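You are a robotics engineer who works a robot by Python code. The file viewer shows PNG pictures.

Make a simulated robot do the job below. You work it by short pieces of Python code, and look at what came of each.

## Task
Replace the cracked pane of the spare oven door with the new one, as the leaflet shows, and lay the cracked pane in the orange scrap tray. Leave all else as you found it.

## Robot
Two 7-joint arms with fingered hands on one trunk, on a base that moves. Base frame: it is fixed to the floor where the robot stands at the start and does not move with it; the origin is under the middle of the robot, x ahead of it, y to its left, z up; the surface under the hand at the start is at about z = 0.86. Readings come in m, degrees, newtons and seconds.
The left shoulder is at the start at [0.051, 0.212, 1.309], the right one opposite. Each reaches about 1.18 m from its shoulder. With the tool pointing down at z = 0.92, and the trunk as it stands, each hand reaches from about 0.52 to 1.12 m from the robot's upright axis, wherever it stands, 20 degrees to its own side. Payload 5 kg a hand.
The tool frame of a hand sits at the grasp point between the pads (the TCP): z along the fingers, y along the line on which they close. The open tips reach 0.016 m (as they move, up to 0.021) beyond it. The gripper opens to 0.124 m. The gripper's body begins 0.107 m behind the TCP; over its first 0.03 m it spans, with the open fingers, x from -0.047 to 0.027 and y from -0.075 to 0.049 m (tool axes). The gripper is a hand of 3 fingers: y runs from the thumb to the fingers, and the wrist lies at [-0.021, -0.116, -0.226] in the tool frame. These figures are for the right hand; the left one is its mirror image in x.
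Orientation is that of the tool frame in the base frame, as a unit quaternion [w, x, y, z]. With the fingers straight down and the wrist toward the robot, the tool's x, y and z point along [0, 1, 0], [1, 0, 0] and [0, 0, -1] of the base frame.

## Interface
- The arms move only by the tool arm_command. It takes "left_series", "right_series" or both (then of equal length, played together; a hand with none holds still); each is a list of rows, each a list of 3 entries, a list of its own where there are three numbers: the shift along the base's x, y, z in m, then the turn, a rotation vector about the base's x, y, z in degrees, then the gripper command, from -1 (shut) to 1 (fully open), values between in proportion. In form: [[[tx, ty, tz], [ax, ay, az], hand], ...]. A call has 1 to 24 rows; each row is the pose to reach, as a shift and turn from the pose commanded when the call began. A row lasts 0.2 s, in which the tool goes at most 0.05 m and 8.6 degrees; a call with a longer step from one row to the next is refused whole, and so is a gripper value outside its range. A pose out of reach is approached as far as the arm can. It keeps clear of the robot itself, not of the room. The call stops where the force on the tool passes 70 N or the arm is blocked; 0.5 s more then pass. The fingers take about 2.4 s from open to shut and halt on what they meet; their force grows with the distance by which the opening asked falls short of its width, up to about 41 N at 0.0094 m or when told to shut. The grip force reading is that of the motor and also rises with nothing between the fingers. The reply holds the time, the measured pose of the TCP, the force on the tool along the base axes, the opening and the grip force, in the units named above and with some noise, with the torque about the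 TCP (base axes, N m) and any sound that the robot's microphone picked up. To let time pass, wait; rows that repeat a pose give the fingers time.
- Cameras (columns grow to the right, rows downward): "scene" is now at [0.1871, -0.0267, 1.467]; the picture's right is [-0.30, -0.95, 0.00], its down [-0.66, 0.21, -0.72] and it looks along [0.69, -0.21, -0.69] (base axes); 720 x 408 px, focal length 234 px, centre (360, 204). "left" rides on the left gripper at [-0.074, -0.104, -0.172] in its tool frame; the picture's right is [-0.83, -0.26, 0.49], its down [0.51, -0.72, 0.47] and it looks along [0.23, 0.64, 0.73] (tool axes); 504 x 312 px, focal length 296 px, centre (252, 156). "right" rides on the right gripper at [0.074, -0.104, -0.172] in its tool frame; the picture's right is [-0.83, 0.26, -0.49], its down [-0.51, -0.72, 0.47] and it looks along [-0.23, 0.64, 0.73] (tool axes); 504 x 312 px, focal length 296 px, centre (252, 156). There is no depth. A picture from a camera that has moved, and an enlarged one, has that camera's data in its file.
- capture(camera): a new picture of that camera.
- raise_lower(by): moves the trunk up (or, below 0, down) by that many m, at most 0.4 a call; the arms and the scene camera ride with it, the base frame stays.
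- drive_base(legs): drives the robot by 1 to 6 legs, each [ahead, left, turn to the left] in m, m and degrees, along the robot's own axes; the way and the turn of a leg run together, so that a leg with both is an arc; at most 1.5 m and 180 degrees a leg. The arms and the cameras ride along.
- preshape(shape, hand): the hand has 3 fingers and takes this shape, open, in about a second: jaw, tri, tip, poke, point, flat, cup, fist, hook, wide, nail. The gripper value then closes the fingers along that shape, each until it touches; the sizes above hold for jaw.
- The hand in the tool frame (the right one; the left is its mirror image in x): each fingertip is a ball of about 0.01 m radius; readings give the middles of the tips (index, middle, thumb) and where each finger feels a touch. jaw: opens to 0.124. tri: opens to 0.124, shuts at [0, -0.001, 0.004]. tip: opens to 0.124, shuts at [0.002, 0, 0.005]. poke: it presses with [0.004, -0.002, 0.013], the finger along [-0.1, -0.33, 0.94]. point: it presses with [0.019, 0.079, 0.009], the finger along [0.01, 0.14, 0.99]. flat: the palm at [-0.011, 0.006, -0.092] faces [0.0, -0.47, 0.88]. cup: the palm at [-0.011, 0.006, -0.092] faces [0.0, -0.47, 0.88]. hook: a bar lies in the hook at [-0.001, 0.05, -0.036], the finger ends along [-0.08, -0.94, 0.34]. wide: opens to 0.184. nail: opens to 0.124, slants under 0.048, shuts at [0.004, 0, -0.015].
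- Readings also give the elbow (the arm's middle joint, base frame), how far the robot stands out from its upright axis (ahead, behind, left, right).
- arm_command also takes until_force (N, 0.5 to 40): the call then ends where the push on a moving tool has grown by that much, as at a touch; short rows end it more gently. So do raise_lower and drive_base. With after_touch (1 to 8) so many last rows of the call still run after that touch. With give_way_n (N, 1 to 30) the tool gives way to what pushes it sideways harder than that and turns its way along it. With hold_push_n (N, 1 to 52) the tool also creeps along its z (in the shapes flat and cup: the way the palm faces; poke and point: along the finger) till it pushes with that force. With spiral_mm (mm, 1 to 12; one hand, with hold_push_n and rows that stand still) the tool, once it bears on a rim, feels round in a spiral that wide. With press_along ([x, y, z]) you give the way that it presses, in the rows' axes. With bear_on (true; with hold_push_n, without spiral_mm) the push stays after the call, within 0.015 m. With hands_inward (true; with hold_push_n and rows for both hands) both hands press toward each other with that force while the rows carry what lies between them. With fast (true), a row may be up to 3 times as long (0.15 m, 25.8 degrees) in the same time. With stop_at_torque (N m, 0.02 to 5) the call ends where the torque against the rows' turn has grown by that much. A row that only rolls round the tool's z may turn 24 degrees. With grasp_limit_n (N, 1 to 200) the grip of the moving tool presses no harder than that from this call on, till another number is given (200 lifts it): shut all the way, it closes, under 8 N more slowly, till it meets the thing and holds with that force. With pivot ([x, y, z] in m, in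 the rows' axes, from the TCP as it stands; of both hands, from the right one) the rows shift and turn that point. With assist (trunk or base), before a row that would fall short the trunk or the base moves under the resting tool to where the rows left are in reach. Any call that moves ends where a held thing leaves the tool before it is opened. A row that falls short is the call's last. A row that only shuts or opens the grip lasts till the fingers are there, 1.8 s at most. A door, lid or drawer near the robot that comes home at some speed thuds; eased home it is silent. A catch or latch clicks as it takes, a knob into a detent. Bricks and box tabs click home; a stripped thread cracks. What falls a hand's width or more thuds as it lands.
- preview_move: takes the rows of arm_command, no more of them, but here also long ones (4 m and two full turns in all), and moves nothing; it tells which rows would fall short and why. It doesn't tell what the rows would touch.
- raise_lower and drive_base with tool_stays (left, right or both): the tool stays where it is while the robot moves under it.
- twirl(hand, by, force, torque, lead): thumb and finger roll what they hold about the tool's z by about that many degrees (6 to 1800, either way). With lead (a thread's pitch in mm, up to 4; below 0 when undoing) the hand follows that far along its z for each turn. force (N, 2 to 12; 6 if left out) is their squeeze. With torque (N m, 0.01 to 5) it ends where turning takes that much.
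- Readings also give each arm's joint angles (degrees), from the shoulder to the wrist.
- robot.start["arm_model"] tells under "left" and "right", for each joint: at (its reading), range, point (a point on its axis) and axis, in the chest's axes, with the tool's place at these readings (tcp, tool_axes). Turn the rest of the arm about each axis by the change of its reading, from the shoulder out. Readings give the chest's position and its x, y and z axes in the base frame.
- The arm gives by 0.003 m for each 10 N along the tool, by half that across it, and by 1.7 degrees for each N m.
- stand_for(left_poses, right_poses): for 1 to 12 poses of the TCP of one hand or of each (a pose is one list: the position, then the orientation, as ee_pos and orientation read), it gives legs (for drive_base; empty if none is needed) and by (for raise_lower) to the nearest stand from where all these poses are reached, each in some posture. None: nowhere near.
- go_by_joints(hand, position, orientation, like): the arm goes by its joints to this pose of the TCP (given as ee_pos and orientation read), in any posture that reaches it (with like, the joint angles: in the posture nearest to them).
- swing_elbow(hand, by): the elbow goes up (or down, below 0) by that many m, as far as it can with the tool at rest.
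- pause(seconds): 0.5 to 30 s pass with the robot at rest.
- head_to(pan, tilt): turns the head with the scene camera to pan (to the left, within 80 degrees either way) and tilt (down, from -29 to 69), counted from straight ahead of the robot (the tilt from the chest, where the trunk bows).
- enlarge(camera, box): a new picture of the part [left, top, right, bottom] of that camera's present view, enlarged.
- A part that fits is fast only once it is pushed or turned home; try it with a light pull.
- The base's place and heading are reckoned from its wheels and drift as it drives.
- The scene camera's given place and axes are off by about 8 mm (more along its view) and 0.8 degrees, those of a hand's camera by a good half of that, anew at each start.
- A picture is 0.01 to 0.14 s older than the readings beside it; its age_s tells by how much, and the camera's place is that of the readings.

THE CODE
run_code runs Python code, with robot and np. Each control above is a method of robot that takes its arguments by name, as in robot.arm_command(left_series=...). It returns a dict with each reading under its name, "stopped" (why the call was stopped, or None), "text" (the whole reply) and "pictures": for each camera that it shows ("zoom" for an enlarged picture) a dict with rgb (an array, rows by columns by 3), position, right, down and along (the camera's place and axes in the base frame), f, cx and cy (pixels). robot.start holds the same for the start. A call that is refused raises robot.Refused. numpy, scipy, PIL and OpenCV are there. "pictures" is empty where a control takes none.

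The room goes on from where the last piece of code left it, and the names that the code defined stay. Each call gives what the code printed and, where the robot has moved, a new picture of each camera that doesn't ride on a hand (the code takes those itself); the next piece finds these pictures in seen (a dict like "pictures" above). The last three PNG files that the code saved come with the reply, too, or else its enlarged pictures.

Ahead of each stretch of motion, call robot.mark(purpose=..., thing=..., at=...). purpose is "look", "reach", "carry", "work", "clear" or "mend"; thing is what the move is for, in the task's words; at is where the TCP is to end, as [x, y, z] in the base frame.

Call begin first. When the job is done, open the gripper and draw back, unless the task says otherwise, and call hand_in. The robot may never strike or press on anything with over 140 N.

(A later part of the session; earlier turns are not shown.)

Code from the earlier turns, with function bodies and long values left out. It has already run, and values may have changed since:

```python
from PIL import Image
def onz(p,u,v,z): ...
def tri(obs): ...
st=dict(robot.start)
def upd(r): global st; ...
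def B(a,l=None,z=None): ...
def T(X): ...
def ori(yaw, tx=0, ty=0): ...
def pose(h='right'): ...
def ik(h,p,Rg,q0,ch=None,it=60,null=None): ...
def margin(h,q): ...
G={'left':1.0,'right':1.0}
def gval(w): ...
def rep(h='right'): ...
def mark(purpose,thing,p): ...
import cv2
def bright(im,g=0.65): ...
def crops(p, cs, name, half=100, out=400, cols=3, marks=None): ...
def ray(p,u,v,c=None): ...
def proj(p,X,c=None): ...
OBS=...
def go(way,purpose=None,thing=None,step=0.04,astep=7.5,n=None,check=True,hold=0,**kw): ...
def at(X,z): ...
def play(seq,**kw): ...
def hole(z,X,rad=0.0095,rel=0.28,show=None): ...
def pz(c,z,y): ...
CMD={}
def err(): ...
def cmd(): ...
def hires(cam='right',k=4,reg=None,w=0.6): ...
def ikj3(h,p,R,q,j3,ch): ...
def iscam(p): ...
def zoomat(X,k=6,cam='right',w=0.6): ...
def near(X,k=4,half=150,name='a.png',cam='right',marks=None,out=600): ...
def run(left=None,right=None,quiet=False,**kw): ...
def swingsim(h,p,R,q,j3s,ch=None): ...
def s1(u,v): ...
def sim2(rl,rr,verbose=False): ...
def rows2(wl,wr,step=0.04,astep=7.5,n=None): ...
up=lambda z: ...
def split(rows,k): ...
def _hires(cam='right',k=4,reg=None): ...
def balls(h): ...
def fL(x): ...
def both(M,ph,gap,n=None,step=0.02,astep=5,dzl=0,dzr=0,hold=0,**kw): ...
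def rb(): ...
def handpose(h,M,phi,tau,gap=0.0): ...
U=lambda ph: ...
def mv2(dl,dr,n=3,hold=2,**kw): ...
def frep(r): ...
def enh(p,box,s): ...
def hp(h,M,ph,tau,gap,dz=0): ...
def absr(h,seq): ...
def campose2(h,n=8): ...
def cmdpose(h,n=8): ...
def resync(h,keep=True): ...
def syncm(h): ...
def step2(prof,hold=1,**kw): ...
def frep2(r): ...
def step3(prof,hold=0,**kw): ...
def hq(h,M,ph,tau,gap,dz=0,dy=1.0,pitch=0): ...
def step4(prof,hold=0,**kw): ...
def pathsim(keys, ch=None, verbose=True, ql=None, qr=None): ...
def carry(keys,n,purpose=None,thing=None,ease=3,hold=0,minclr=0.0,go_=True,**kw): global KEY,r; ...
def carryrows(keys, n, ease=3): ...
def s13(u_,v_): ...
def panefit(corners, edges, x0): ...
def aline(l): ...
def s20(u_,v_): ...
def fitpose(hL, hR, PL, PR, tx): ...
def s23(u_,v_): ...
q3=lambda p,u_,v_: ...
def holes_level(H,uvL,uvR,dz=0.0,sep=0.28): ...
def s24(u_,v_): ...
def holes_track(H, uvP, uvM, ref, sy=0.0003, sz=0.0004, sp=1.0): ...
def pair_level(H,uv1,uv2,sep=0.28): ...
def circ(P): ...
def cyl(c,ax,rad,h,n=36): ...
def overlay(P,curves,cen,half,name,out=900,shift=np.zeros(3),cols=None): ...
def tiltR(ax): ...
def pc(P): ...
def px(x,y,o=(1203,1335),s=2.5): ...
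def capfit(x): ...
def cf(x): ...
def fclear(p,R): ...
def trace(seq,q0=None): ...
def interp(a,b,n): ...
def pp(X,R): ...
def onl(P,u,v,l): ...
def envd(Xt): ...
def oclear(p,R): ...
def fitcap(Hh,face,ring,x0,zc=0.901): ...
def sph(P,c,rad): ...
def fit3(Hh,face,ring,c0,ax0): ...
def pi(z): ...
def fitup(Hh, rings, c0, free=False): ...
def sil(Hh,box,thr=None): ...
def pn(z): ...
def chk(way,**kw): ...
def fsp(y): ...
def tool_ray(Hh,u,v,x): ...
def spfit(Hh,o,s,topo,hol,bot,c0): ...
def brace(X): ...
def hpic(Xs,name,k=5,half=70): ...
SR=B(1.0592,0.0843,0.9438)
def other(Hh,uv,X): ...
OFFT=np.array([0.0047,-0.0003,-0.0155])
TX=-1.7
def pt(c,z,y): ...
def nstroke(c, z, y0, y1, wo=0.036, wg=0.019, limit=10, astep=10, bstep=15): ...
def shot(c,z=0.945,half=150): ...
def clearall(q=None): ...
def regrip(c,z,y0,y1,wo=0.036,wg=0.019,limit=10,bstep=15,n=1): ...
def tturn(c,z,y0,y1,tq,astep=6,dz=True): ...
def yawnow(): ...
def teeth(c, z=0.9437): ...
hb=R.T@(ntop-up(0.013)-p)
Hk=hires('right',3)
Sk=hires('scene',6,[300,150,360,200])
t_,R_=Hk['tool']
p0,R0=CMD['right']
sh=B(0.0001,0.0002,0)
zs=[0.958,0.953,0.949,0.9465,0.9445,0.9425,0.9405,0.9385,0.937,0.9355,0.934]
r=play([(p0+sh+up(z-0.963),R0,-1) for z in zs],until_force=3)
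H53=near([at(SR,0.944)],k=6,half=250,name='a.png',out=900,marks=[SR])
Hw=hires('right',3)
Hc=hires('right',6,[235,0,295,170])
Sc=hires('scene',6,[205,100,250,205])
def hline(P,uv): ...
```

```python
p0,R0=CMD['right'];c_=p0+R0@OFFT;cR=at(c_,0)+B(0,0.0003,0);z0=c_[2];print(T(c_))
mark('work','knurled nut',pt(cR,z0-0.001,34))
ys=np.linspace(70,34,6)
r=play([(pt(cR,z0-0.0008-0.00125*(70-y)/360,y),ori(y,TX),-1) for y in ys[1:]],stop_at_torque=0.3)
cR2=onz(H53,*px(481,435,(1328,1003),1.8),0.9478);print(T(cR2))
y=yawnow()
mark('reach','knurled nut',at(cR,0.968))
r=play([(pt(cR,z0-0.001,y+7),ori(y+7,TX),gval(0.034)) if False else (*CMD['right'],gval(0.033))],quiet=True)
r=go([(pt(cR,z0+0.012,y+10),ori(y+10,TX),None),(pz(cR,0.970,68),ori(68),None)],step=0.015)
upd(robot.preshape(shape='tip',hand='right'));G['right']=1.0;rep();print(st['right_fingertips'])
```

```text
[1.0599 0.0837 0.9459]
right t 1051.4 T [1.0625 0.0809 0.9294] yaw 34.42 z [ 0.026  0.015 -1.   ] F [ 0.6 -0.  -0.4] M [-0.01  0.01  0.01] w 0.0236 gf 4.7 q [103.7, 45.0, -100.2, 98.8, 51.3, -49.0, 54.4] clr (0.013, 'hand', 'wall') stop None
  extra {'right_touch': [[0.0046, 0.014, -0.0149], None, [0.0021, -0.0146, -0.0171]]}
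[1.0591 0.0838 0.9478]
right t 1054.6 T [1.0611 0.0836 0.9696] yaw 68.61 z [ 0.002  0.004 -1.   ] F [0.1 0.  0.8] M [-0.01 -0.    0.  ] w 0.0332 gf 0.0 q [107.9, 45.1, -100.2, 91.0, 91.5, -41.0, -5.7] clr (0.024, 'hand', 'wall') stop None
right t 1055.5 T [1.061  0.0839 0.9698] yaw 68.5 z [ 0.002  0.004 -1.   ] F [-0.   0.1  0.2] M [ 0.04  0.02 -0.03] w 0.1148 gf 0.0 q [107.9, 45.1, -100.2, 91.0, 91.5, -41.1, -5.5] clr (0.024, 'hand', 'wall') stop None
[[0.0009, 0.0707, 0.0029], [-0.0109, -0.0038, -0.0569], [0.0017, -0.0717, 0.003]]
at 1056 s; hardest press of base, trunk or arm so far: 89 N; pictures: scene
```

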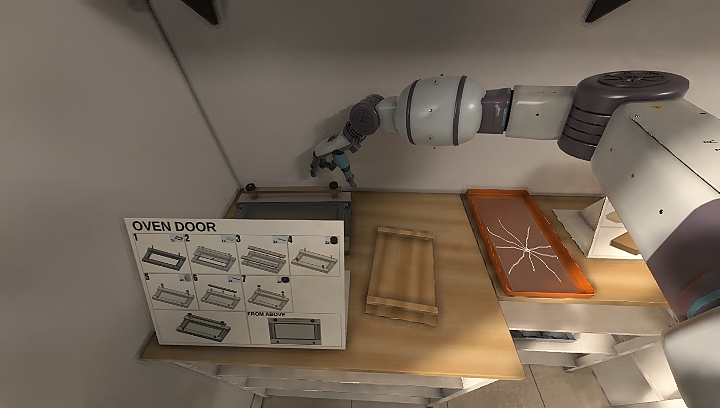

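```python
cR=B(1.0593,0.0839,0);g=gval(0.035)
mark('reach','knurled nut',pz(cR,0.949,70))
r=play([(pz(cR,z,70),ori(70),g) for z in (0.969,0.968,0.967,0.966,0.965,0.964,0.963,0.962,0.958,0.953,0.949)])
print(r['right_fingertips'],err())
Hk=hires('right',3);Sk=hires('scene',6,[300,150,360,200])
crops(Sk,[(1960,1060)],'b.png',half=110,out=880,cols=1);crops(Hk,[(860,520)],'a.png',half=220,out=880,cols=1)
```

```text
right t 1058.3 T [1.0622 0.0847 0.9487] yaw 70.39 z [ 0.     0.004 -1.   ] F [-0.2 -0.  -0.4] M [ 0.04 -0.    0.03] w 0.035 gf 0.1 q [106.6, 44.6, -100.7, 89.5, 93.4, -39.8, -9.8] clr (0.019, 'wrist', 'wall') stop None
[[0.0009, 0.0271, 0.0052], [-0.0124, -0.0044, -0.0566], [-0.0002, -0.0281, 0.0039]] ('read', array([ 1.7,  0.4, -0.3]), array([ 0.23, -0.02,  0.39]), 'cam', array([ 1.2, -0.1, -1.7]), array([ 0.07, -0.26,  0.37]))
b.png origins [(1850, 950)] scale 4.0
a.png origins [(640, 300)] scale 2.0
at 1058 s; hardest press of base, trunk or arm so far: 89 N; pictures: scene, b.png, a.png
```

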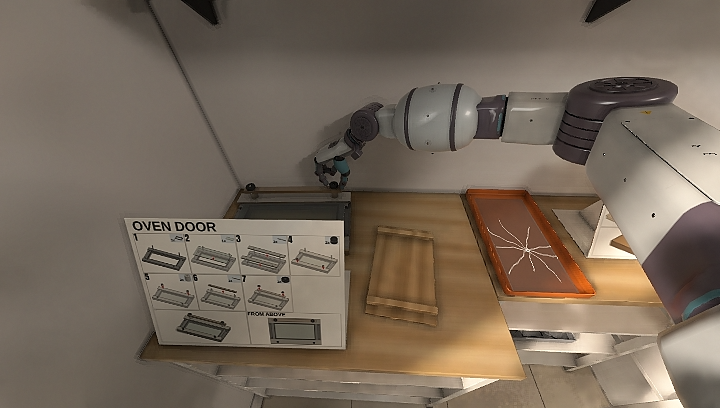

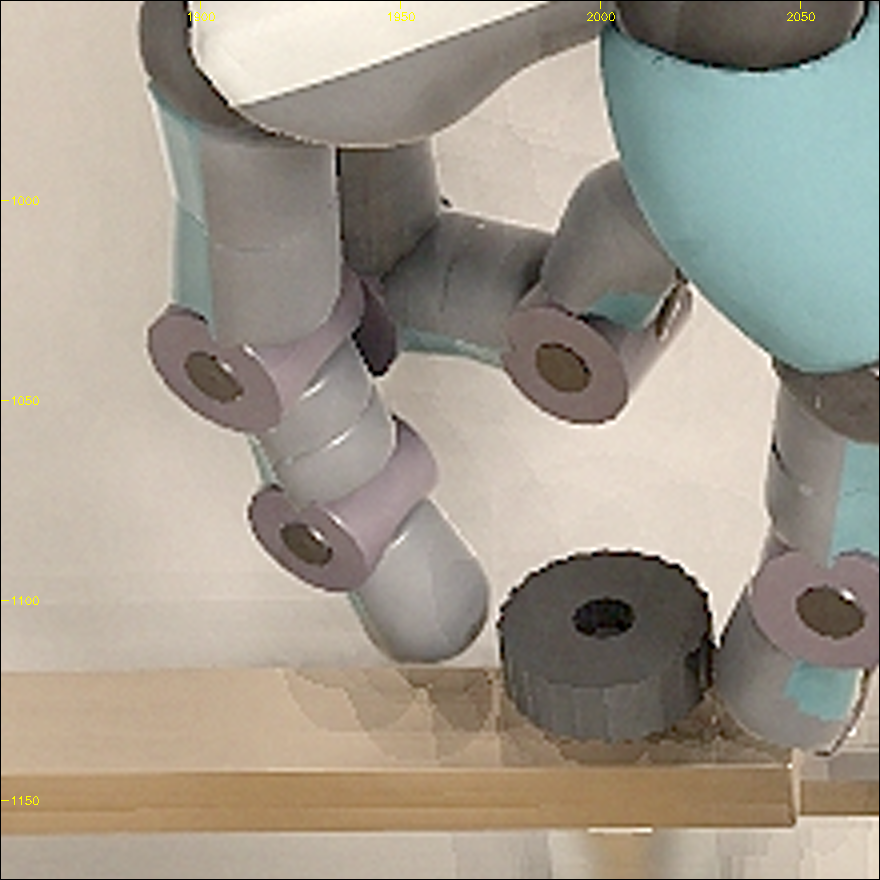

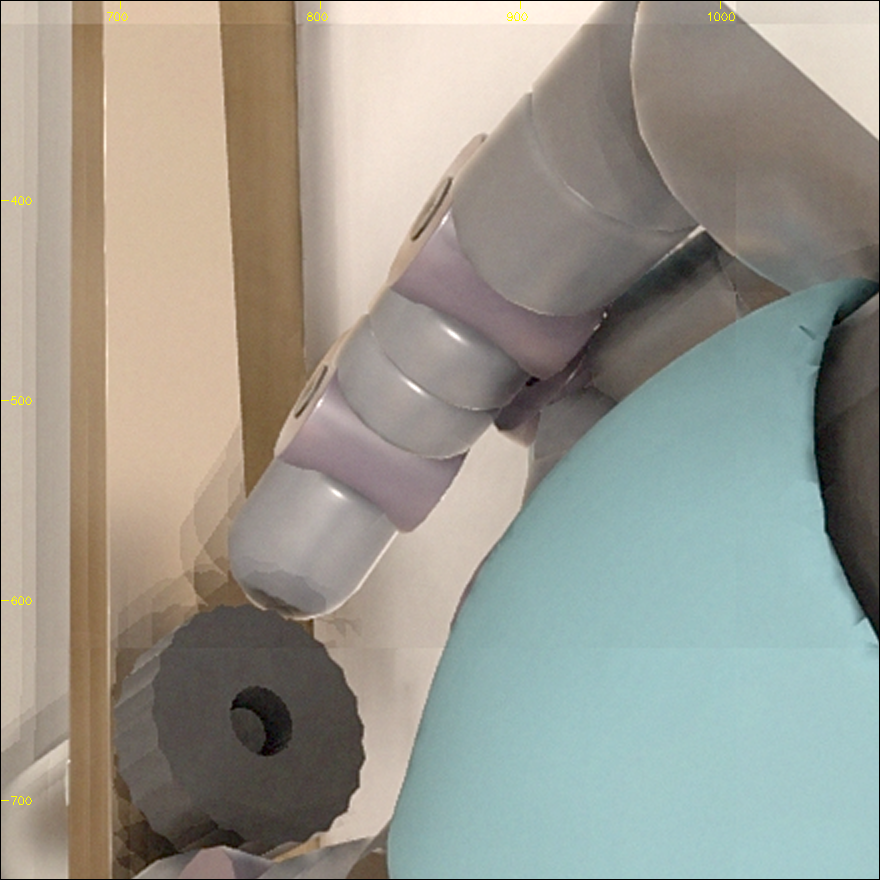

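```python
t_,R_=Hk['tool']
for n,a_,b_ in(('idx PIP',(431,208),(214,376)),('idx DIP',(312,391),(307,543)),('nut',(261.5,721),(604,616))):
    X,e=tri([(Hk,*px(*a_,(640,300),2)),(Sk,*px(*b_,(1850,950),4))]);print(n,R_.T@(X-t_),T(X),np.round(e,4))
print(T(onz(Hk,*px(261.5,721,(640,300),2),0.9477)))
q=np.array(st['right_joint angles'])
for y in range(70,-71,-10):
    q,e=ik('right',pz(cR,0.947,y),ori(y),q);print(y,q.round(),round(margin('right',q)),clearall(q))
```

```text
idx PIP [ 0.016   0.047  -0.0396] [1.0617 0.1338 0.9883] [0.0003 0.0003]
idx DIP [ 0.0115  0.0395 -0.0089] [1.0634 0.1253 0.9576] [0.0002 0.0002]
nut [ 0.0009 -0.0001  0.0023] [1.0601 0.0845 0.9463] [0.0001 0.0001]
[1.0592 0.0838 0.9477]
70 [ 107.   44. -101.   90.   93.  -40.   -9.] 46 {'leaf': (0.177, 'cam'), 'wall': (0.021, 'wrist'), 'lwall': (0.338, 'hand'), 'shelf': (0.116, 'upper')}
60 [ 109.   45. -104.   93.   81.  -38.   11.] 43 {'leaf': (0.163, 'cam'), 'wall': (0.021, 'hand'), 'lwall': (0.341, 'hand'), 'shelf': (0.104, 'upper')}
50 [ 110.   45. -106.   96.   70.  -40.   30.] 41 {'leaf': (0.155, 'cam'), 'wall': (0.018, 'hand'), 'lwall': (0.344, 'hand'), 'shelf': (0.099, 'upper')}
40 [ 110.   44. -106.   98.   60.  -45.   47.] 41 {'leaf': (0.151, 'cam'), 'wall': (0.015, 'hand'), 'lwall': (0.348, 'hand'), 'shelf': (0.1, 'upper')}
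30 [ 109.   43. -105.   99.   54.  -52.   60.] 42 {'leaf': (0.15, 'cam'), 'wall': (0.013, 'hand'), 'lwall': (0.352, 'cam'), 'shelf': (0.102, 'upper')}
20 [ 108.   42. -104.  100.   50.  -59.   72.] 43 {'leaf': (0.154, 'cam'), 'wall': (0.012, 'hand'), 'lwall': (0.329, 'cam'), 'shelf': (0.105, 'upper')}
10 [ 108.   40. -103.  100.   48.  -66.   82.] 44 {'leaf': (0.146, 'wrist'), 'wall': (0.012, 'hand'), 'lwall': (0.307, 'cam'), 'shelf': (0.107, 'upper')}
0 [ 107.   38. -103.  100.   47.  -73.   91.] 42 {'leaf': (0.137, 'fore'), 'wall': (0.012, 'hand'), 'lwall': (0.287, 'cam'), 'shelf': (0.109, 'upper')}
-10 [ 107.   36. -102.   98.   48.  -80.   99.] 35 {'leaf': (0.127, 'fore'), 'wall': (0.013, 'hand'), 'lwall': (0.269, 'cam'), 'shelf': (0.111, 'upper')}
-20 [ 106.   34. -101.   96.   49.  -87.  107.] 28 {'leaf': (0.12, 'fore'), 'wall': (0.015, 'hand'), 'lwall': (0.254, 'cam'), 'shelf': (0.114, 'upper')}
-30 [ 106.   32. -100.   94.   51.  -93.  114.] 22 {'leaf': (0.116, 'fore'), 'wall': (0.018, 'hand'), 'lwall': (0.242, 'cam'), 'shelf': (0.119, 'upper')}
-40 [105.  29. -99.  91.  54. -98. 122.] 17 {'leaf': (0.117, 'fore'), 'wall': (0.021, 'hand'), 'lwall': (0.234, 'cam'), 'shelf': (0.125, 'upper')}
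-50 [ 104.   27.  -97.   87.   56. -103.  129.] 12 {'leaf': (0.115, 'fore'), 'wall': (0.025, 'hand'), 'lwall': (0.229, 'cam'), 'shelf': (0.131, 'upper')}
-60 [ 103.   25.  -96.   83.   59. -108.  136.] 7 {'leaf': (0.116, 'fore'), 'wall': (0.029, 'hand'), 'lwall': (0.229, 'cam'), 'shelf': (0.139, 'upper')}
-70 [ 102.   23.  -94.   79.   62. -112.  142.] 3 {'leaf': (0.12, 'fore'), 'wall': (0.012, 'cam'), 'lwall': (0.232, 'cam'), 'shelf': (0.146, 'upper')}
at 1058 s; hardest press of base, trunk or arm so far: 89 N; pictures: none, as the robot has not moved
```

```python
resync('right');OFFT=np.array([0.001,-0.0005,0.0045]);TX=0.0
cR=B(1.0590,0.0838,0);tot=36;ztop=0.9476
mark('work','knurled nut',pt(cR,0.9435,-50))
def turnrows(c,z,y0,y1,wg,astep=12):
    k=int(np.ceil(abs(y0-y1)/astep));return [(pt(c,z-0.0004*(i+1)/k,y0+(y1-y0)*(i+1)/k),ori(y0+(y1-y0)*(i+1)/k,TX),gval(wg)) for i in range(k)]
r=play([(pt(cR,0.9438,70),ori(70),gval(0.019))]+turnrows(cR,0.9438,70,-50,0.019),grasp_limit_n=10,quiet=True);tot+=120
def line(i):
    ca=clearall();print(i,round(tot),round(yawnow(),1),st['clock'],st['right_grip_width'],st['right_gripper_force'],T(st['right_force']).round(1),st['right_wrist_torque'],T(pose()[0]+pose()[1]@OFFT),{k:v[0] for k,v in ca.items()},st['right_joint angles'][2],r['stopped'],r.get('heard'))
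    return bool(r['stopped'] or r.get('heard') or ca['shelf'][0]<0.04 or ca['leaf'][0]<0.03 or abs(st['right_wrist_torque'][2])>0.12 or np.linalg.norm(st['right_force'])>7 or st['right_grip_width']<0.0205)
tiles=[shot(cR)];bad=line(0)
for i in range(1,5):
    if bad: break
    r=nstroke(cR,0.9438,70,-50,wo=0.036,astep=12,bstep=18);tot+=120
    bad=line(i);tiles.append(shot(cR))
Image.fromarray(np.hstack(tiles[-4:])).save('a.png')
```

```text
0 156 -50.0 1061.0 0.0265 10.0 [1.3 1.3 0.7] [0.02, 0.0, 0.02] [1.0587 0.0841 0.9425] {'leaf': 0.115, 'wall': 0.025, 'lwall': 0.232, 'shelf': 0.138} -95.7 None None
1 276 -50.0 1067.4 0.026 10.1 [-0.8  0.2  1.6] [0.01, -0.03, 0.03] [1.059  0.0841 0.943 ] {'leaf': 0.118, 'wall': 0.024, 'lwall': 0.231, 'shelf': 0.124} -98.4 None None
2 396 -50.0 1073.5 0.0243 10.4 [-1.  -1.1  0.1] [0.03, 0.02, 0.02] [1.059 0.084 0.943] {'leaf': 0.12, 'wall': 0.025, 'lwall': 0.23, 'shelf': 0.112} -101.3 None None
3 516 -50.0 1080.0 0.0262 9.5 [-1.3 -0.1  0. ] [0.01, 0.0, 0.04] [1.0583 0.0843 0.943 ] {'leaf': 0.118, 'wall': 0.026, 'lwall': 0.23, 'shelf': 0.11} -102.1 None None
4 636 -50.0 1086.1 0.0245 9.7 [-0.3  0.5  2.3] [0.01, 0.0, 0.0] [1.0582 0.084  0.9429] {'leaf': 0.12, 'wall': 0.025, 'lwall': 0.23, 'shelf': 0.107} -102.4 None None
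at 1086 s; hardest press of base, trunk or arm so far: 89 N; pictures: scene, a.png
```

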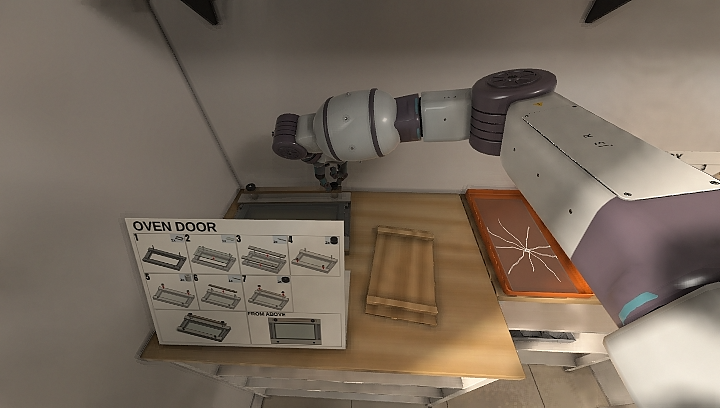

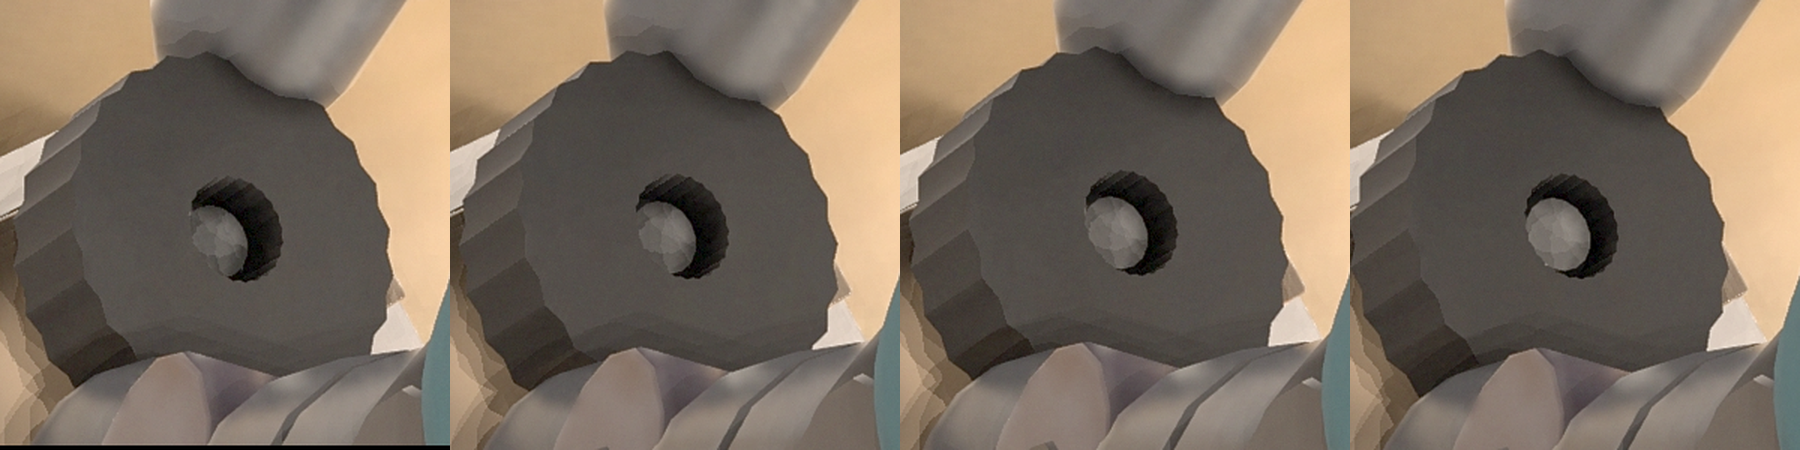

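```python
def regrip2(c,z,y0,wo=0.036,wg=0.019,limit=10,bstep=18,n=1):
    # open, swing back to y0 (sinking only once the tips are beside the handle), pinch
    y1=yawnow();zc=(cmd()+CMD['right'][1]@OFFT)[2];kb=max(2,int(np.ceil(abs(y0-y1)/bstep)))
    seq=[(*CMD['right'],gval(wo))]
    for i in range(kb):
        f=(i+1)/kb;y=y1+(y0-y1)*f;seq+=[(pt(c,zc+(z-zc)*min(1,max(0,(i)/(kb-1)*1.5)),y),ori(y,TX),gval(wo))]
    return seq+[(pt(c,z,y0),ori(y0,TX),gval(wg))]*n
tiles=[];cR=B(1.0592,0.0839,0)
for i in range(5):
    z=0.9408-0.0003*i
    r=play(regrip2(cR,z,42)+turnrows(cR,z,42,-42,0.019),grasp_limit_n=10,quiet=True);tot+=84
    bad=line(i);tiles.append(shot(cR))
    if bad: break
Image.fromarray(np.hstack(tiles[-4:])).save('a.png')
```

```text
0 720 -42.0 1091.4 0.0259 10.1 [-4.3  0.2  0. ] [-0.04, -0.01, 0.02] [1.0583 0.083  0.9405] {'leaf': 0.12, 'wall': 0.022, 'lwall': 0.233, 'shelf': 0.104} -103.6 None None
1 804 -42.0 1096.6 0.0262 10.3 [-0.9  0.2 -0.8] [0.02, 0.03, 0.0] [1.0584 0.085  0.9403] {'leaf': 0.12, 'wall': 0.024, 'lwall': 0.232, 'shelf': 0.096} -105.3 None None
2 888 -42.0 1101.9 0.0264 10.4 [-1.3  0.5  0.6] [-0.02, 0.0, 0.05] [1.0581 0.0829 0.9393] {'leaf': 0.121, 'wall': 0.023, 'lwall': 0.234, 'shelf': 0.091} -106.7 None None
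3 972 -42.0 1107.0 0.0252 6.9 [-0.2  1.   0.6] [0.0, -0.01, 0.03] [1.0598 0.0841 0.9388] {'leaf': 0.123, 'wall': 0.023, 'lwall': 0.234, 'shelf': 0.079} -109.0 None None
4 1056 -42.0 1111.9 0.0253 7.5 [-2.7  0.7  0.5] [-0.01, 0.03, 0.04] [1.059  0.0842 0.9392] {'leaf': 0.125, 'wall': 0.022, 'lwall': 0.234, 'shelf': 0.072} -110.9 None None
at 1112 s; hardest press of base, trunk or arm so far: 89 N; pictures: scene, a.png
```

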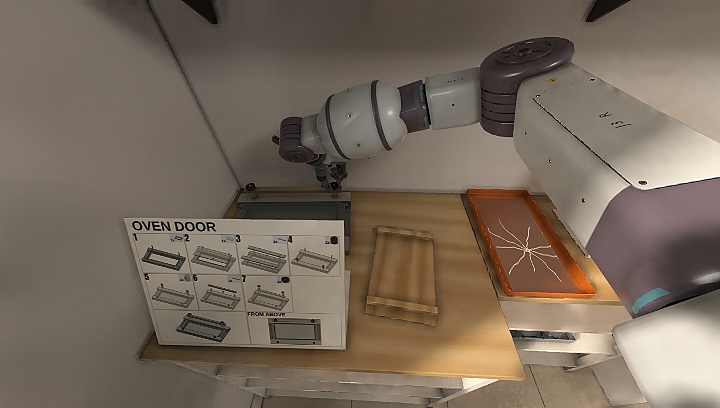

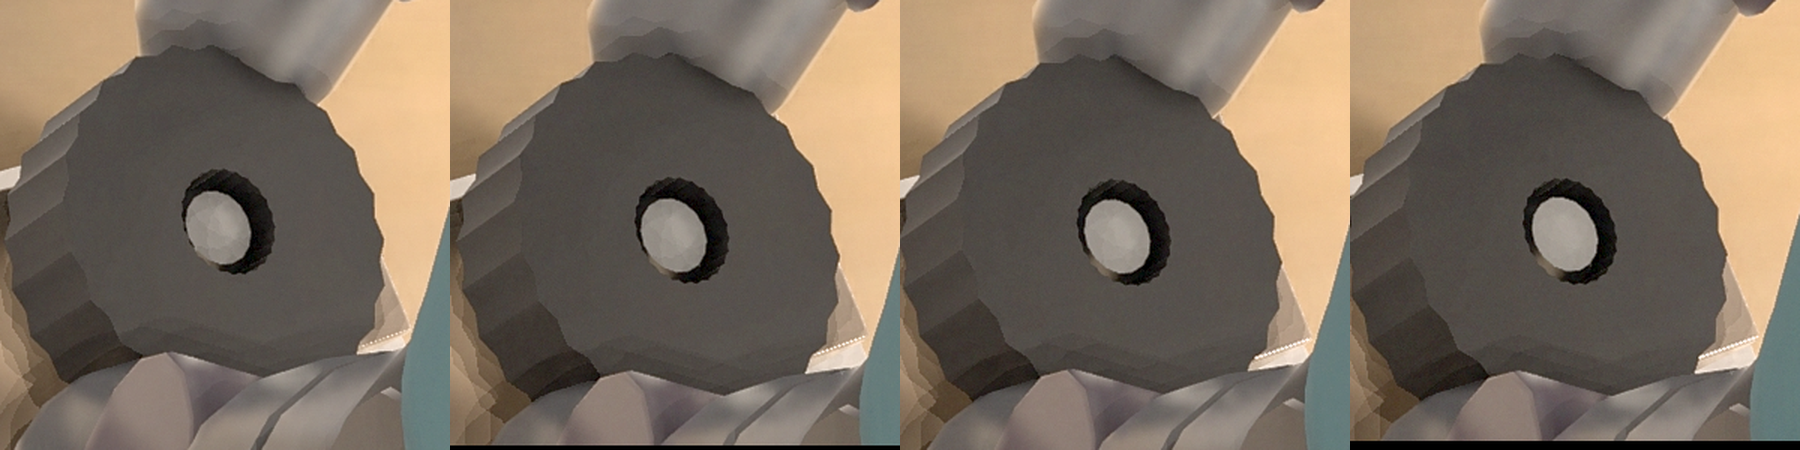

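```python
z=0.939;cR=B(1.0588,0.0839,0);tiles=[]
r=play(regrip2(cR,z,42)+turnrows(cR,z,42,-42,0.019),grasp_limit_n=14,quiet=True);tot+=84
bad=line(0);tiles.append(shot(cR))
if not bad:
    z=0.9385
    play(regrip2(cR,z,42,wg=0.008,n=3),grasp_limit_n=28,quiet=True);m0=st['right_wrist_torque'][2];print('preload',m0,T(st['right_force']).round(1),teeth(cR))
    r=tturn(cR,z,42,-42,max(0.15,0.33-min(m0,0)),astep=5,dz=False);tot+=42-yawnow()
    line(1);tiles.append(shot(cR));print(teeth(cR))
Image.fromarray(np.hstack(tiles[-4:])).save('a.png')
```

```text
0 1140 -42.0 1117.1 0.026 13.7 [ 1.7 -0.8  0.1] [0.0, -0.07, 0.06] [1.0588 0.0844 0.9393] {'leaf': 0.125, 'wall': 0.024, 'lwall': 0.233, 'shelf': 0.064} -112.4 None None
preload -0.07 [ 0.5 -0.1  4. ] (11.7, 0.1)
1 1224 -42.0 1125.1 0.0155 28.2 [ 4.6 -0.3  5.1] [-0.04, -0.13, -0.03] [1.0596 0.0831 0.94  ] {'leaf': 0.127, 'wall': 0.022, 'lwall': 0.234, 'shelf': 0.055} -114.4 None None
(9.8, 0.13)
at 1125 s; hardest press of base, trunk or arm so far: 89 N; pictures: scene, a.png
```

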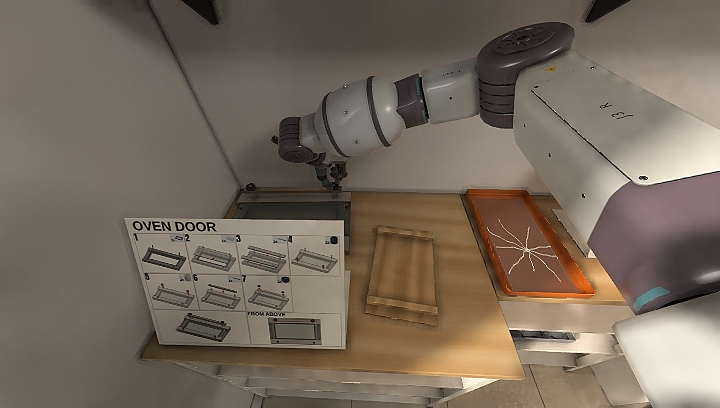

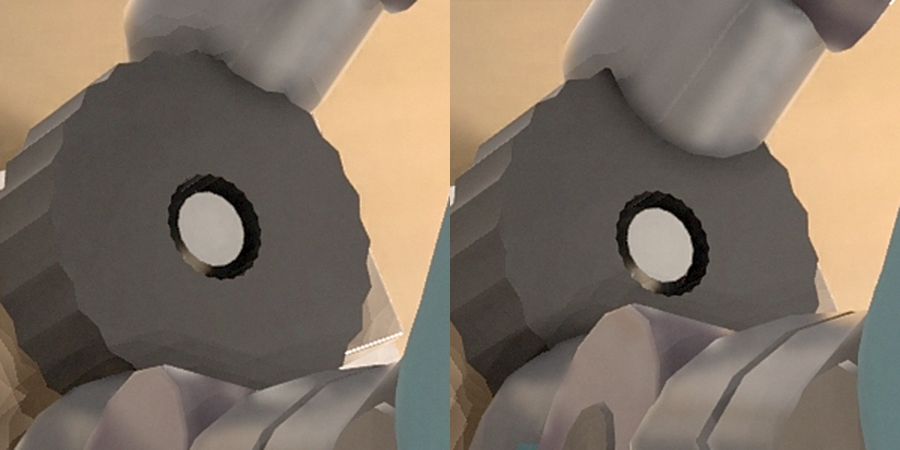

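```python
print(st['right_fingertips'],r.get('right_touch'),[T(b).round(4) for b in balls('right')])
Sk=near([at(cR,0.95)],k=6,half=80,name='b.png',out=800,cam='scene')
```

```text
[[0.0035, 0.0151, 0.005], [-0.0124, -0.0027, -0.0709], [-0.0022, -0.0194, 0.0031]] [[0.0022, 0.0133, 0.0052], None, [-0.0008, -0.0153, 0.0028]] [array([1.0729, 0.0746, 0.9396]), array([1.0486, 0.0747, 1.0154]), array([1.0433, 0.0933, 0.9413])]
b.png origins [(1921, 1021)] scale 5.0
at 1125 s; hardest press of base, trunk or arm so far: 89 N; pictures: b.png
```

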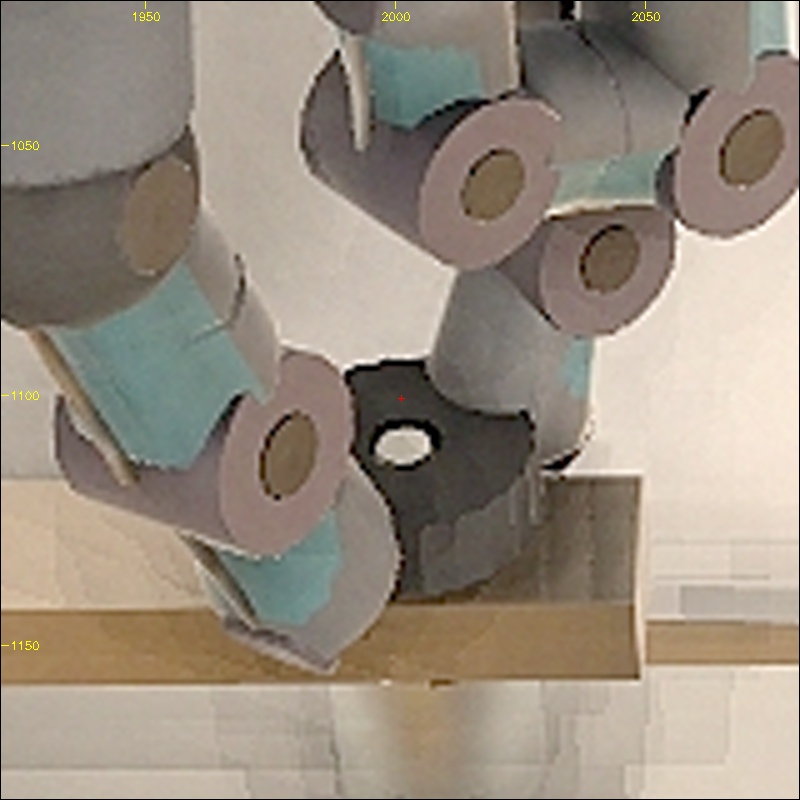

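```python
def teeth(c,z=0.9438,a0=-88,a1=-38):
    Z=zoomat(at(c,z))
    g=cv2.GaussianBlur(np.asarray(Z['rgb']).astype(np.float32).mean(2),(0,0),0.8)
    m=(g<0.55*np.median(g[(np.hypot(*(np.mgrid[:g.shape[0],:g.shape[1]][::-1]-proj(Z,at(c,z))[:,None,None]))<60)]))
    hh=hole(Z,at(c,z),rad=0.007,rel=0.2);cc_=hh[0] if hh and 6<hh[1]<10 else at(c,z)
    y=yawnow();angs=np.arange(y+a0,y+a1,0.5);rs=np.arange(0.0128,0.0160,0.00004);edge=[]
    from scipy.ndimage import map_coordinates
    for a_ in angs:
        d=B(np.cos(np.radians(a_)),np.sin(np.radians(a_)),0);uv=np.array([proj(Z,cc_+d*r_) for r_ in rs[[0,-1]]])
        t=np.linspace(0,1,len(rs));v=map_coordinates(g,[uv[0,1]+(uv[1,1]-uv[0,1])*t-0.5,uv[0,0]+(uv[1,0]-uv[0,0])*t-0.5],order=1)
        edge.append(rs[np.argmax(np.gradient(v))])
    e=np.array(edge);e=e-np.polyval(np.polyfit(angs,e,1),angs);zc_=np.sum(e*np.exp(1j*np.radians(angs)*24))
    return round(float(np.degrees(np.angle(zc_))/24%15),1),round(float(abs(zc_)/len(e)*2000),2)
z=0.9392
seq=regrip2(cR,z,38,wo=0.037,wg=0.012,n=2)
r=play(seq[:-2],quiet=True)
upd(robot.swing_elbow(hand='right',by=-0.07));print(clearall(),err())
r=play(seq[-2:],grasp_limit_n=21,quiet=True);ph=teeth(cR);print(st['right_grip_width'],st['right_wrist_torque'],ph,T(st['right_force']).round(1));ph=ph[0]
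y=38;tiles=[];acc=0
for step in (14,10,10,10,10,10,10):
    r=tturn(cR,z,y,y-step,0.55,astep=5,dz=False);y=yawnow();t2=teeth(cR);d=(ph-t2[0]+2)%15-2;ph=t2[0];acc+=d
    print(round(y,1),st['right_grip_width'],st['right_gripper_force'],T(st['right_force']).round(1),st['right_wrist_torque'],'nut',round(d,1),round(acc,1),t2[1],r['stopped'],r.get('heard'))
    tiles.append(shot(cR))
    if r['stopped'] or r.get('heard') or st['right_wrist_torque'][2]>0.37 or st['right_grip_width']<0.017 or np.linalg.norm(st['right_force'])>8: break
Image.fromarray(np.hstack(tiles[-4:])).save('a.png')
```

```text
{'leaf': (0.149, 'cam'), 'wall': (0.015, 'hand'), 'lwall': (0.349, 'hand'), 'shelf': (0.104, 'upper')} ('read', array([-0.1,  0.2, -0.2]), array([-0.21,  0.08,  0.08]), 'cam', array([-0.3,  0.3, -0.7]), array([-0.31, -0.1 ,  0.13]))
0.0215 [0.03, -0.08, -0.07] (1.0, 0.22) [ 0.4 -1.7  9.3]
24.0 0.0202 20.8 [2.4 2.1 2.9] [0.07, -0.02, 0.08] nut 2.1 2.1 0.24 None None
14.0 0.0196 20.8 [3.1 3.  2. ] [0.04, -0.07, 0.14] nut 5.4 7.5 0.23 None None
4.0 0.019 20.5 [3.4 1.9 1.4] [0.01, -0.02, 0.13] nut 11.3 18.8 0.15 None None
-6.0 0.0186 20.7 [2.4 0.9 3.4] [0.01, -0.04, 0.17] nut 9.5 28.3 0.11 None None
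-16.0 0.0185 20.8 [2. 1. 3.] [-0.01, -0.05, 0.19] nut 9.2 37.5 0.23 None None
-26.0 0.0187 20.7 [2.6 0.4 2.5] [-0.01, -0.06, 0.24] nut 9.7 47.2 0.24 None None
-36.0 0.0187 21.5 [ 2.4 -0.2  2.5] [-0.02, -0.07, 0.26] nut 8.7 55.9 0.24 None None
at 1136 s; hardest press of base, trunk or arm so far: 89 N; pictures: scene, a.png
```

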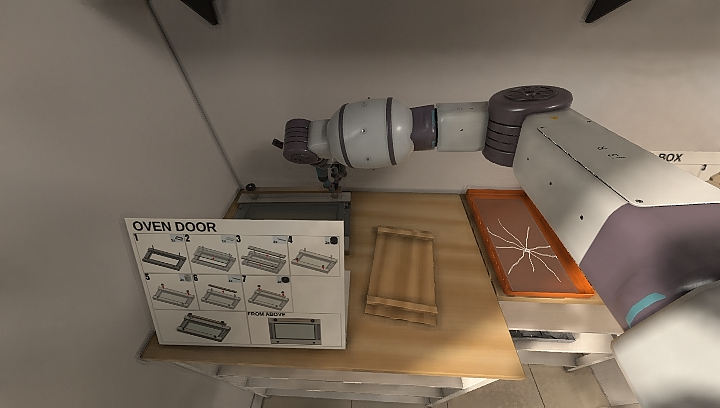

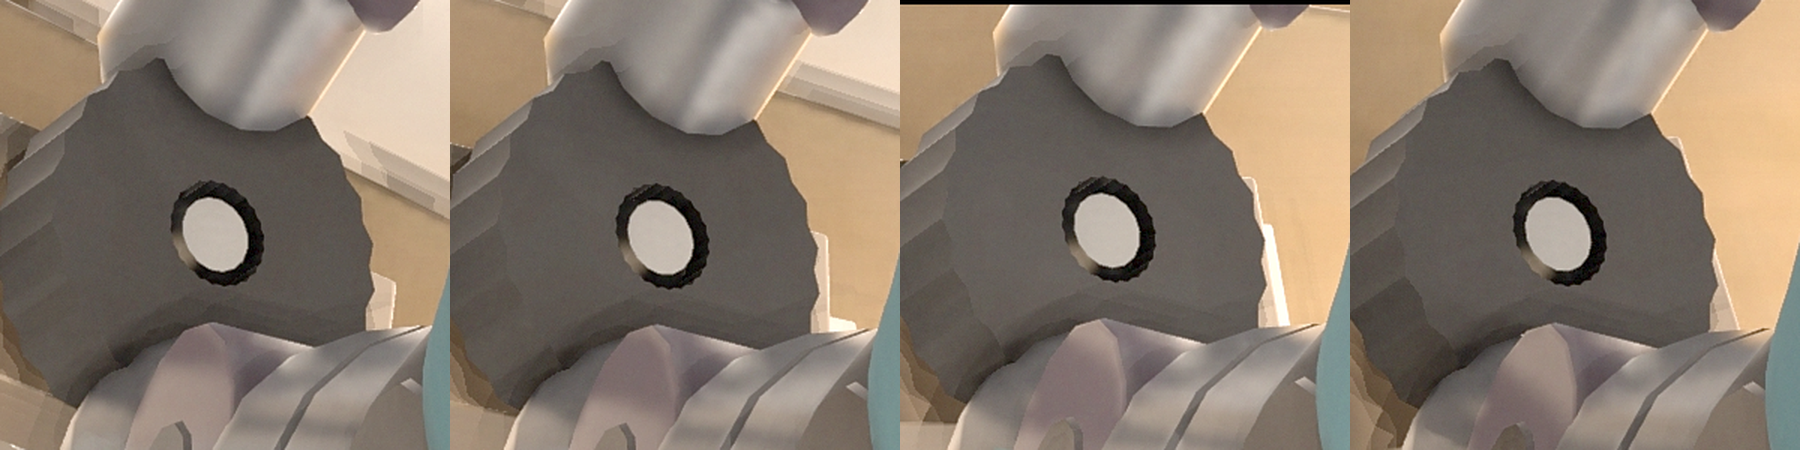

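```python
z=0.9394;cR=B(1.0594,0.0841,0)
r=play(regrip2(cR,z,32,wo=0.037,wg=0.010,n=2),grasp_limit_n=25,quiet=True);t2=teeth(cR);print(st['right_grip_width'],st['right_wrist_torque'],ph,t2,T(st['right_force']).round(1));ph=t2[0]
y=32;tiles=[];acc=0
for step in (22,10,10,8,8,7,7):
    r=tturn(cR,z,y,y-step,0.6,astep=5,dz=False);y=yawnow();t2=teeth(cR);d=(ph-t2[0]+2)%15-2;ph=t2[0];acc+=d
    print(round(y,1),st['right_grip_width'],st['right_gripper_force'],T(st['right_force']).round(1),st['right_wrist_torque'],'nut',round(d,1),round(acc,1),t2[1],r['stopped'],r.get('heard'))
    tiles.append(shot(cR))
    if r['stopped'] or r.get('heard') or st['right_wrist_torque'][2]>0.37 or st['right_grip_width']<0.014 or np.linalg.norm(st['right_force'])>9: break
Image.fromarray(np.hstack(tiles[-4:])).save('a.png')
```

```text
0.0251 [-0.01, -0.01, -0.12] 5.1 (6.5, 0.25) [-2.2 -1.9 -0.3]
10.0 0.023 24.6 [ 0.1  2.6 -0.1] [0.03, -0.06, 0.18] nut 1.1 1.1 0.24 None None
-0.0 0.023 25.2 [-0.3 -0.4  0.9] [-0.02, -0.02, 0.33] nut 9.0 10.1 0.26 None None
-10.0 0.023 25.2 [-0.8 -3.7  0.5] [-0.02, -0.05, 0.33] nut 9.8 19.9 0.25 None None
-18.0 0.023 24.5 [-0.6 -0.6 -0.2] [0.01, -0.01, 0.39] nut 8.3 28.2 0.24 None None
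at 1143 s; hardest press of base, trunk or arm so far: 89 N; pictures: scene, a.png
```

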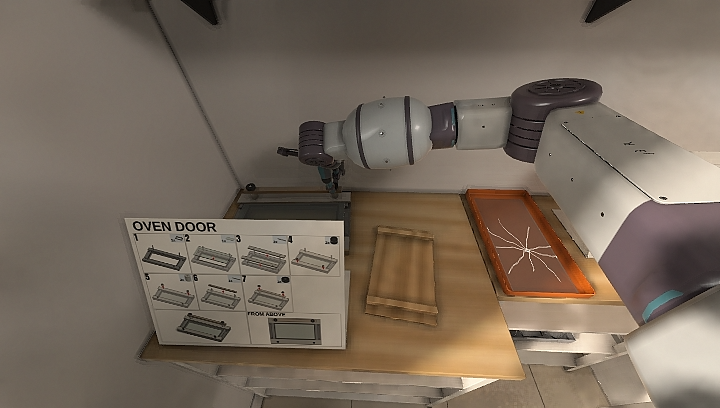

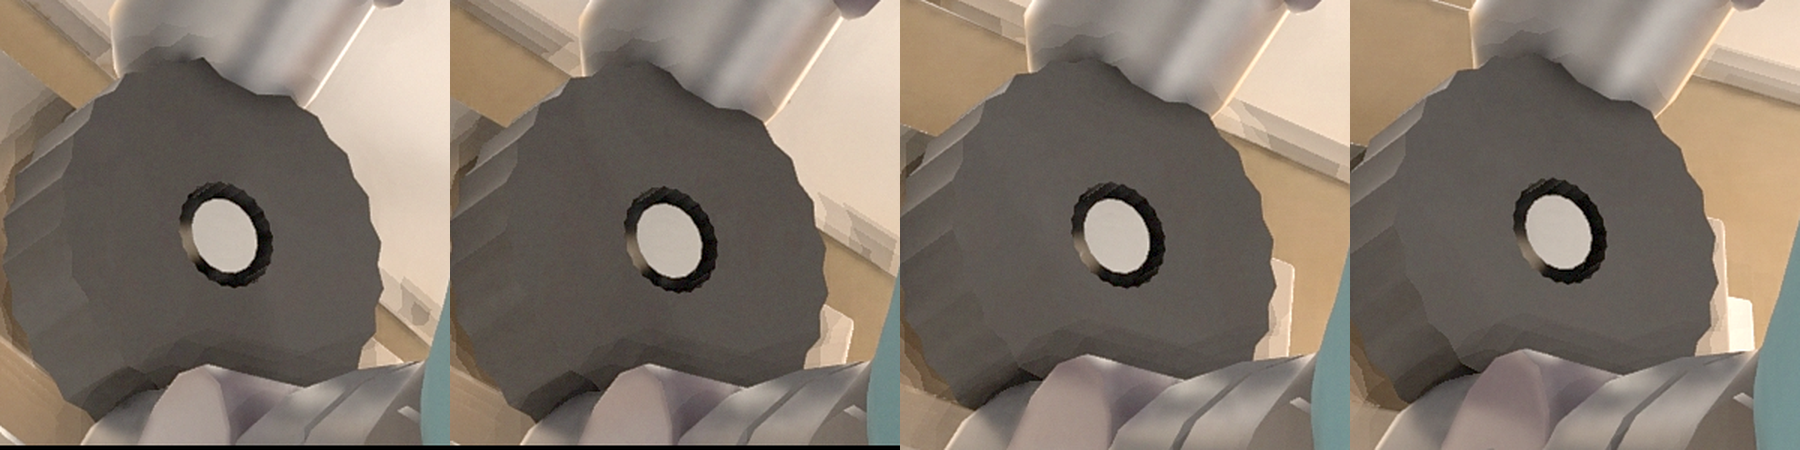

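```python
tl=[]
for n in('nutR','nutL'):
    for P_,u,v in OBS[n]:
        if iscam(P_)=='right':
            print(n,round(P_['f']),round(u),round(v),np.round(P_['position'],3))
            h=int(P_['f']*0.05);im=Image.fromarray(bright(P_['rgb'])).crop((int(u)-h,int(v)-h,int(u)+h,int(v)+h)).resize((450,450),Image.LANCZOS);tl.append(np.array(im))
print(len(tl))
tl=tl[:8]
while len(tl)%4: tl.append(np.zeros((450,450,3),np.uint8))
Image.fromarray(np.vstack([np.hstack(tl[i:i+4]) for i in range(0,len(tl),4)])).save('a.png')
```

```text
nutR 1482 365 61 [ 0.782 -0.369  1.261]
nutR 1186 1096 929 [ 0.879 -0.134  1.203]
nutR 1186 966 929 [ 0.953 -0.13   1.143]
nutL 1186 1024 216 [ 0.879 -0.134  1.203]
nutL 1186 922 61 [ 0.953 -0.13   1.143]
5
at 1143 s; hardest press of base, trunk or arm so far: 89 N; pictures: a.png
```

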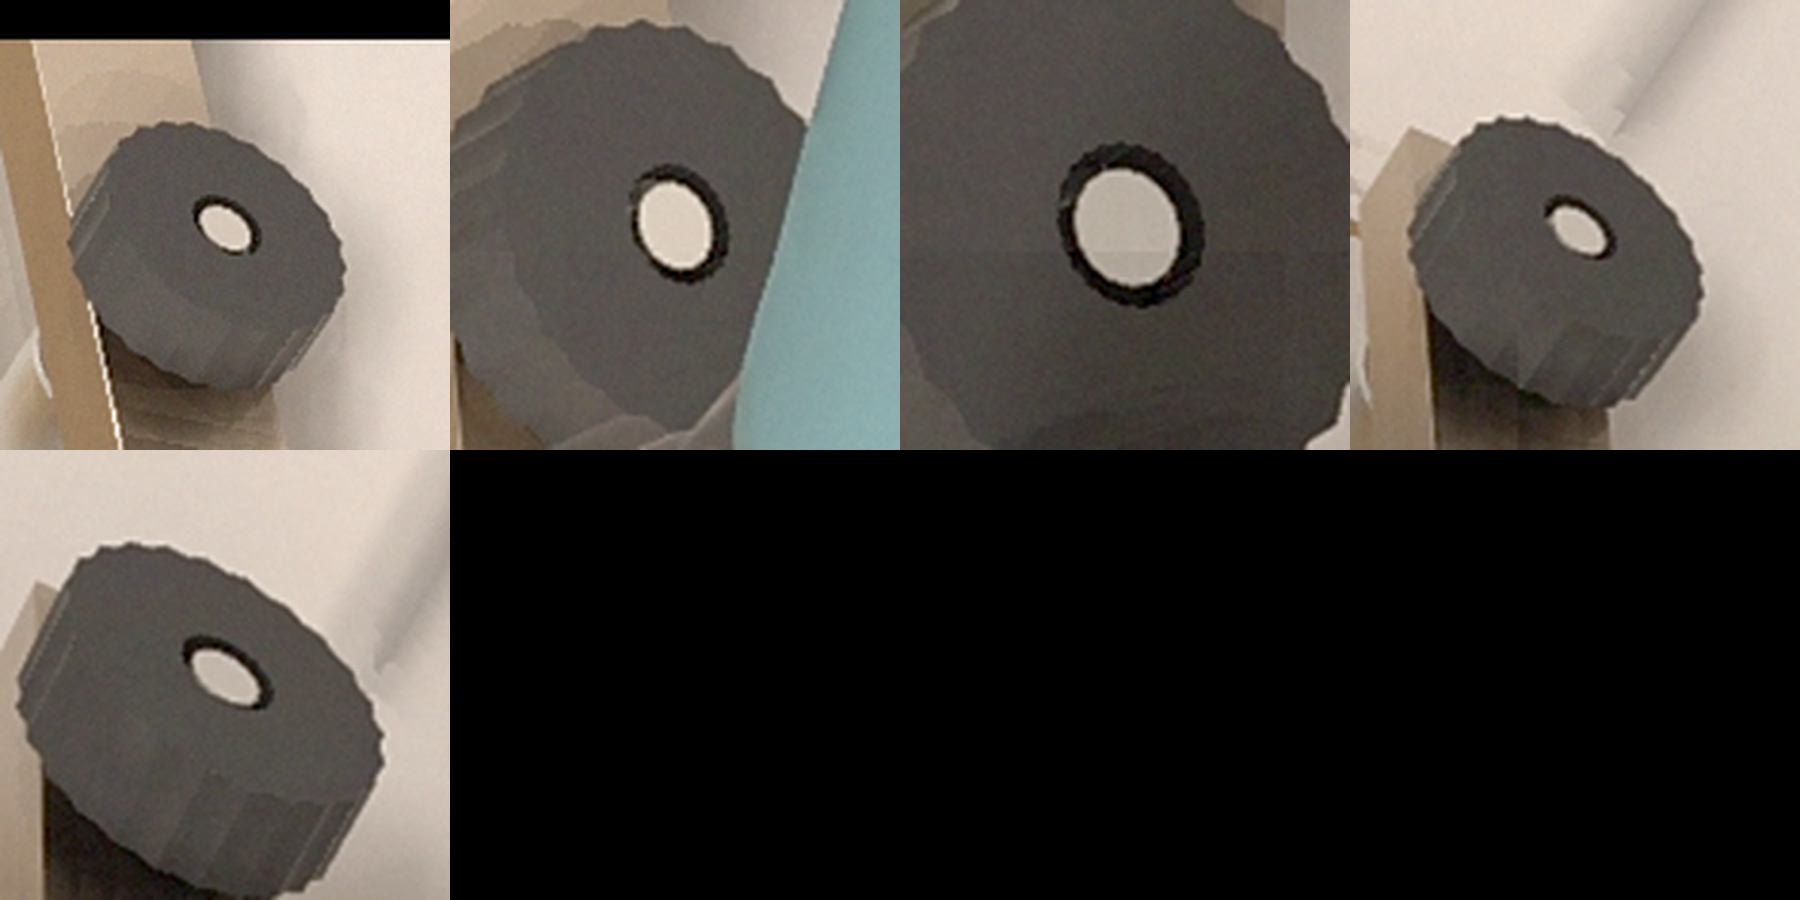

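```python
def sdepth(P_,u,v,z=0.944):
    g=cv2.cvtColor(np.asarray(P_['rgb']).astype(np.uint8),cv2.COLOR_RGB2GRAY).astype(np.float32)
    o,d=ray(P_,u,v);X=onz(P_,u,v,z);sc=P_['f']/np.dot(X-o,P_['along']);h=int(0.0075*sc)
    u0,v0=int(u)-h,int(v)-h;K=6;t=cv2.resize(g[v0:v0+2*h,u0:u0+2*h],None,fx=K,fy=K,interpolation=cv2.INTER_CUBIC)
    m=np.median(t[:K*2]);hi=np.percentile(t,97);lo=np.percentile(t,5)
    def cen(mask):
        cs,_=cv2.findContours(mask.astype(np.uint8),cv2.RETR_EXTERNAL,cv2.CHAIN_APPROX_NONE);c=cv2.convexHull(max(cs,key=cv2.contourArea));M=cv2.moments(c)
        return onz(P_,u0+(M['m10']/M['m00']+.5)/K,v0+(M['m01']/M['m00']+.5)/K,z)
    s_=cen(t>(hi+lo)/2+0.15*(hi-lo));h_=cen((t<(m+lo)/2)|(t>(hi+m)/2))
    dh=d[:2]/np.linalg.norm(d[:2]);return round(float(-(s_-h_)[:2]@dh*abs(d[2])/np.linalg.norm(d[:2])*1000),2)
for n in('nutR','nutL'):
    print(n,'as found',[sdepth(P_,u,v) for P_,u,v in OBS[n] if iscam(P_)=='right'])
Z=zoomat(at(cR,0.9438));hh=hole(Z,at(cR,0.9438),rad=0.007,rel=0.2);print('right now',sdepth(Z,*hh[2]))
```

```text
nutR as found [0.0, 0.0, 0.43]
nutL as found [-0.02, -0.0]
right now -0.0
at 1143 s; hardest press of base, trunk or arm so far: 89 N; pictures: 3243_zoom.png
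```

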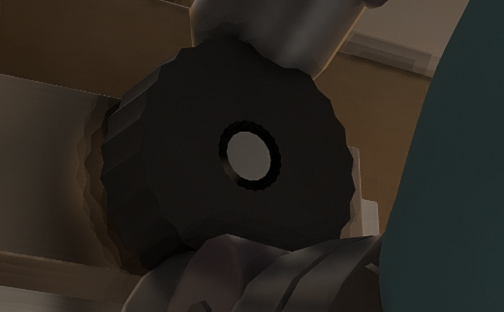

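```python
p0,R0=CMD['right'];g=gval(0.038)
mark('clear','knurled nut',B(0.97,-0.06,1.05))
r=play([(p0,R0,g)],quiet=True)
way=[(p0+up(0.03)+B(-0.002,0,0),R0,g),(p0+up(0.06)+B(-0.04,-0.04,0),ori(15),gval(0.06)),(B(0.97,-0.06,1.05),ori(62),gval(0.09))]
chk(way,step=0.04)
r=go(way,'clear','knurled nut',step=0.04,check=0.008)
HF=hires('right',3);Image.fromarray(bright(HF['rgb'])).save('r.png')
SF=hires('scene',6,[215,160,370,230]);Image.fromarray(bright(SF['rgb'][1020:1350,1350:2160])).resize((1620,660),Image.LANCZOS).save('b.png')
```

```text
13 (((0.016, 'hand', 'wall'), 28, np.float64(0.0)), 28, np.float64(0.0), array([ 117.,   67., -102.,  114.,   87.,  -46.,    5.]))
[('leaf', 0.114, 'cam'), ('brace', 0.168, 'cam'), ('lwall', 0.257, 'cam')] (0.003, 'idx2', 'wall')
right t 1148.2 T [ 0.9699 -0.0598  1.0496] yaw 62.12 z [ 0.002 -0.002 -1.   ] F [-0.1 -0.2 -0.7] M [-0.03 -0.   -0.02] w 0.0898 gf 0.1 q [114.9, 66.7, -100.4, 114.1, 86.4, -47.1, 4.8] clr (0.086, 'fore', 'shelf') stop None
at 1148 s; hardest press of base, trunk or arm so far: 89 N; pictures: scene, r.png, b.png
```

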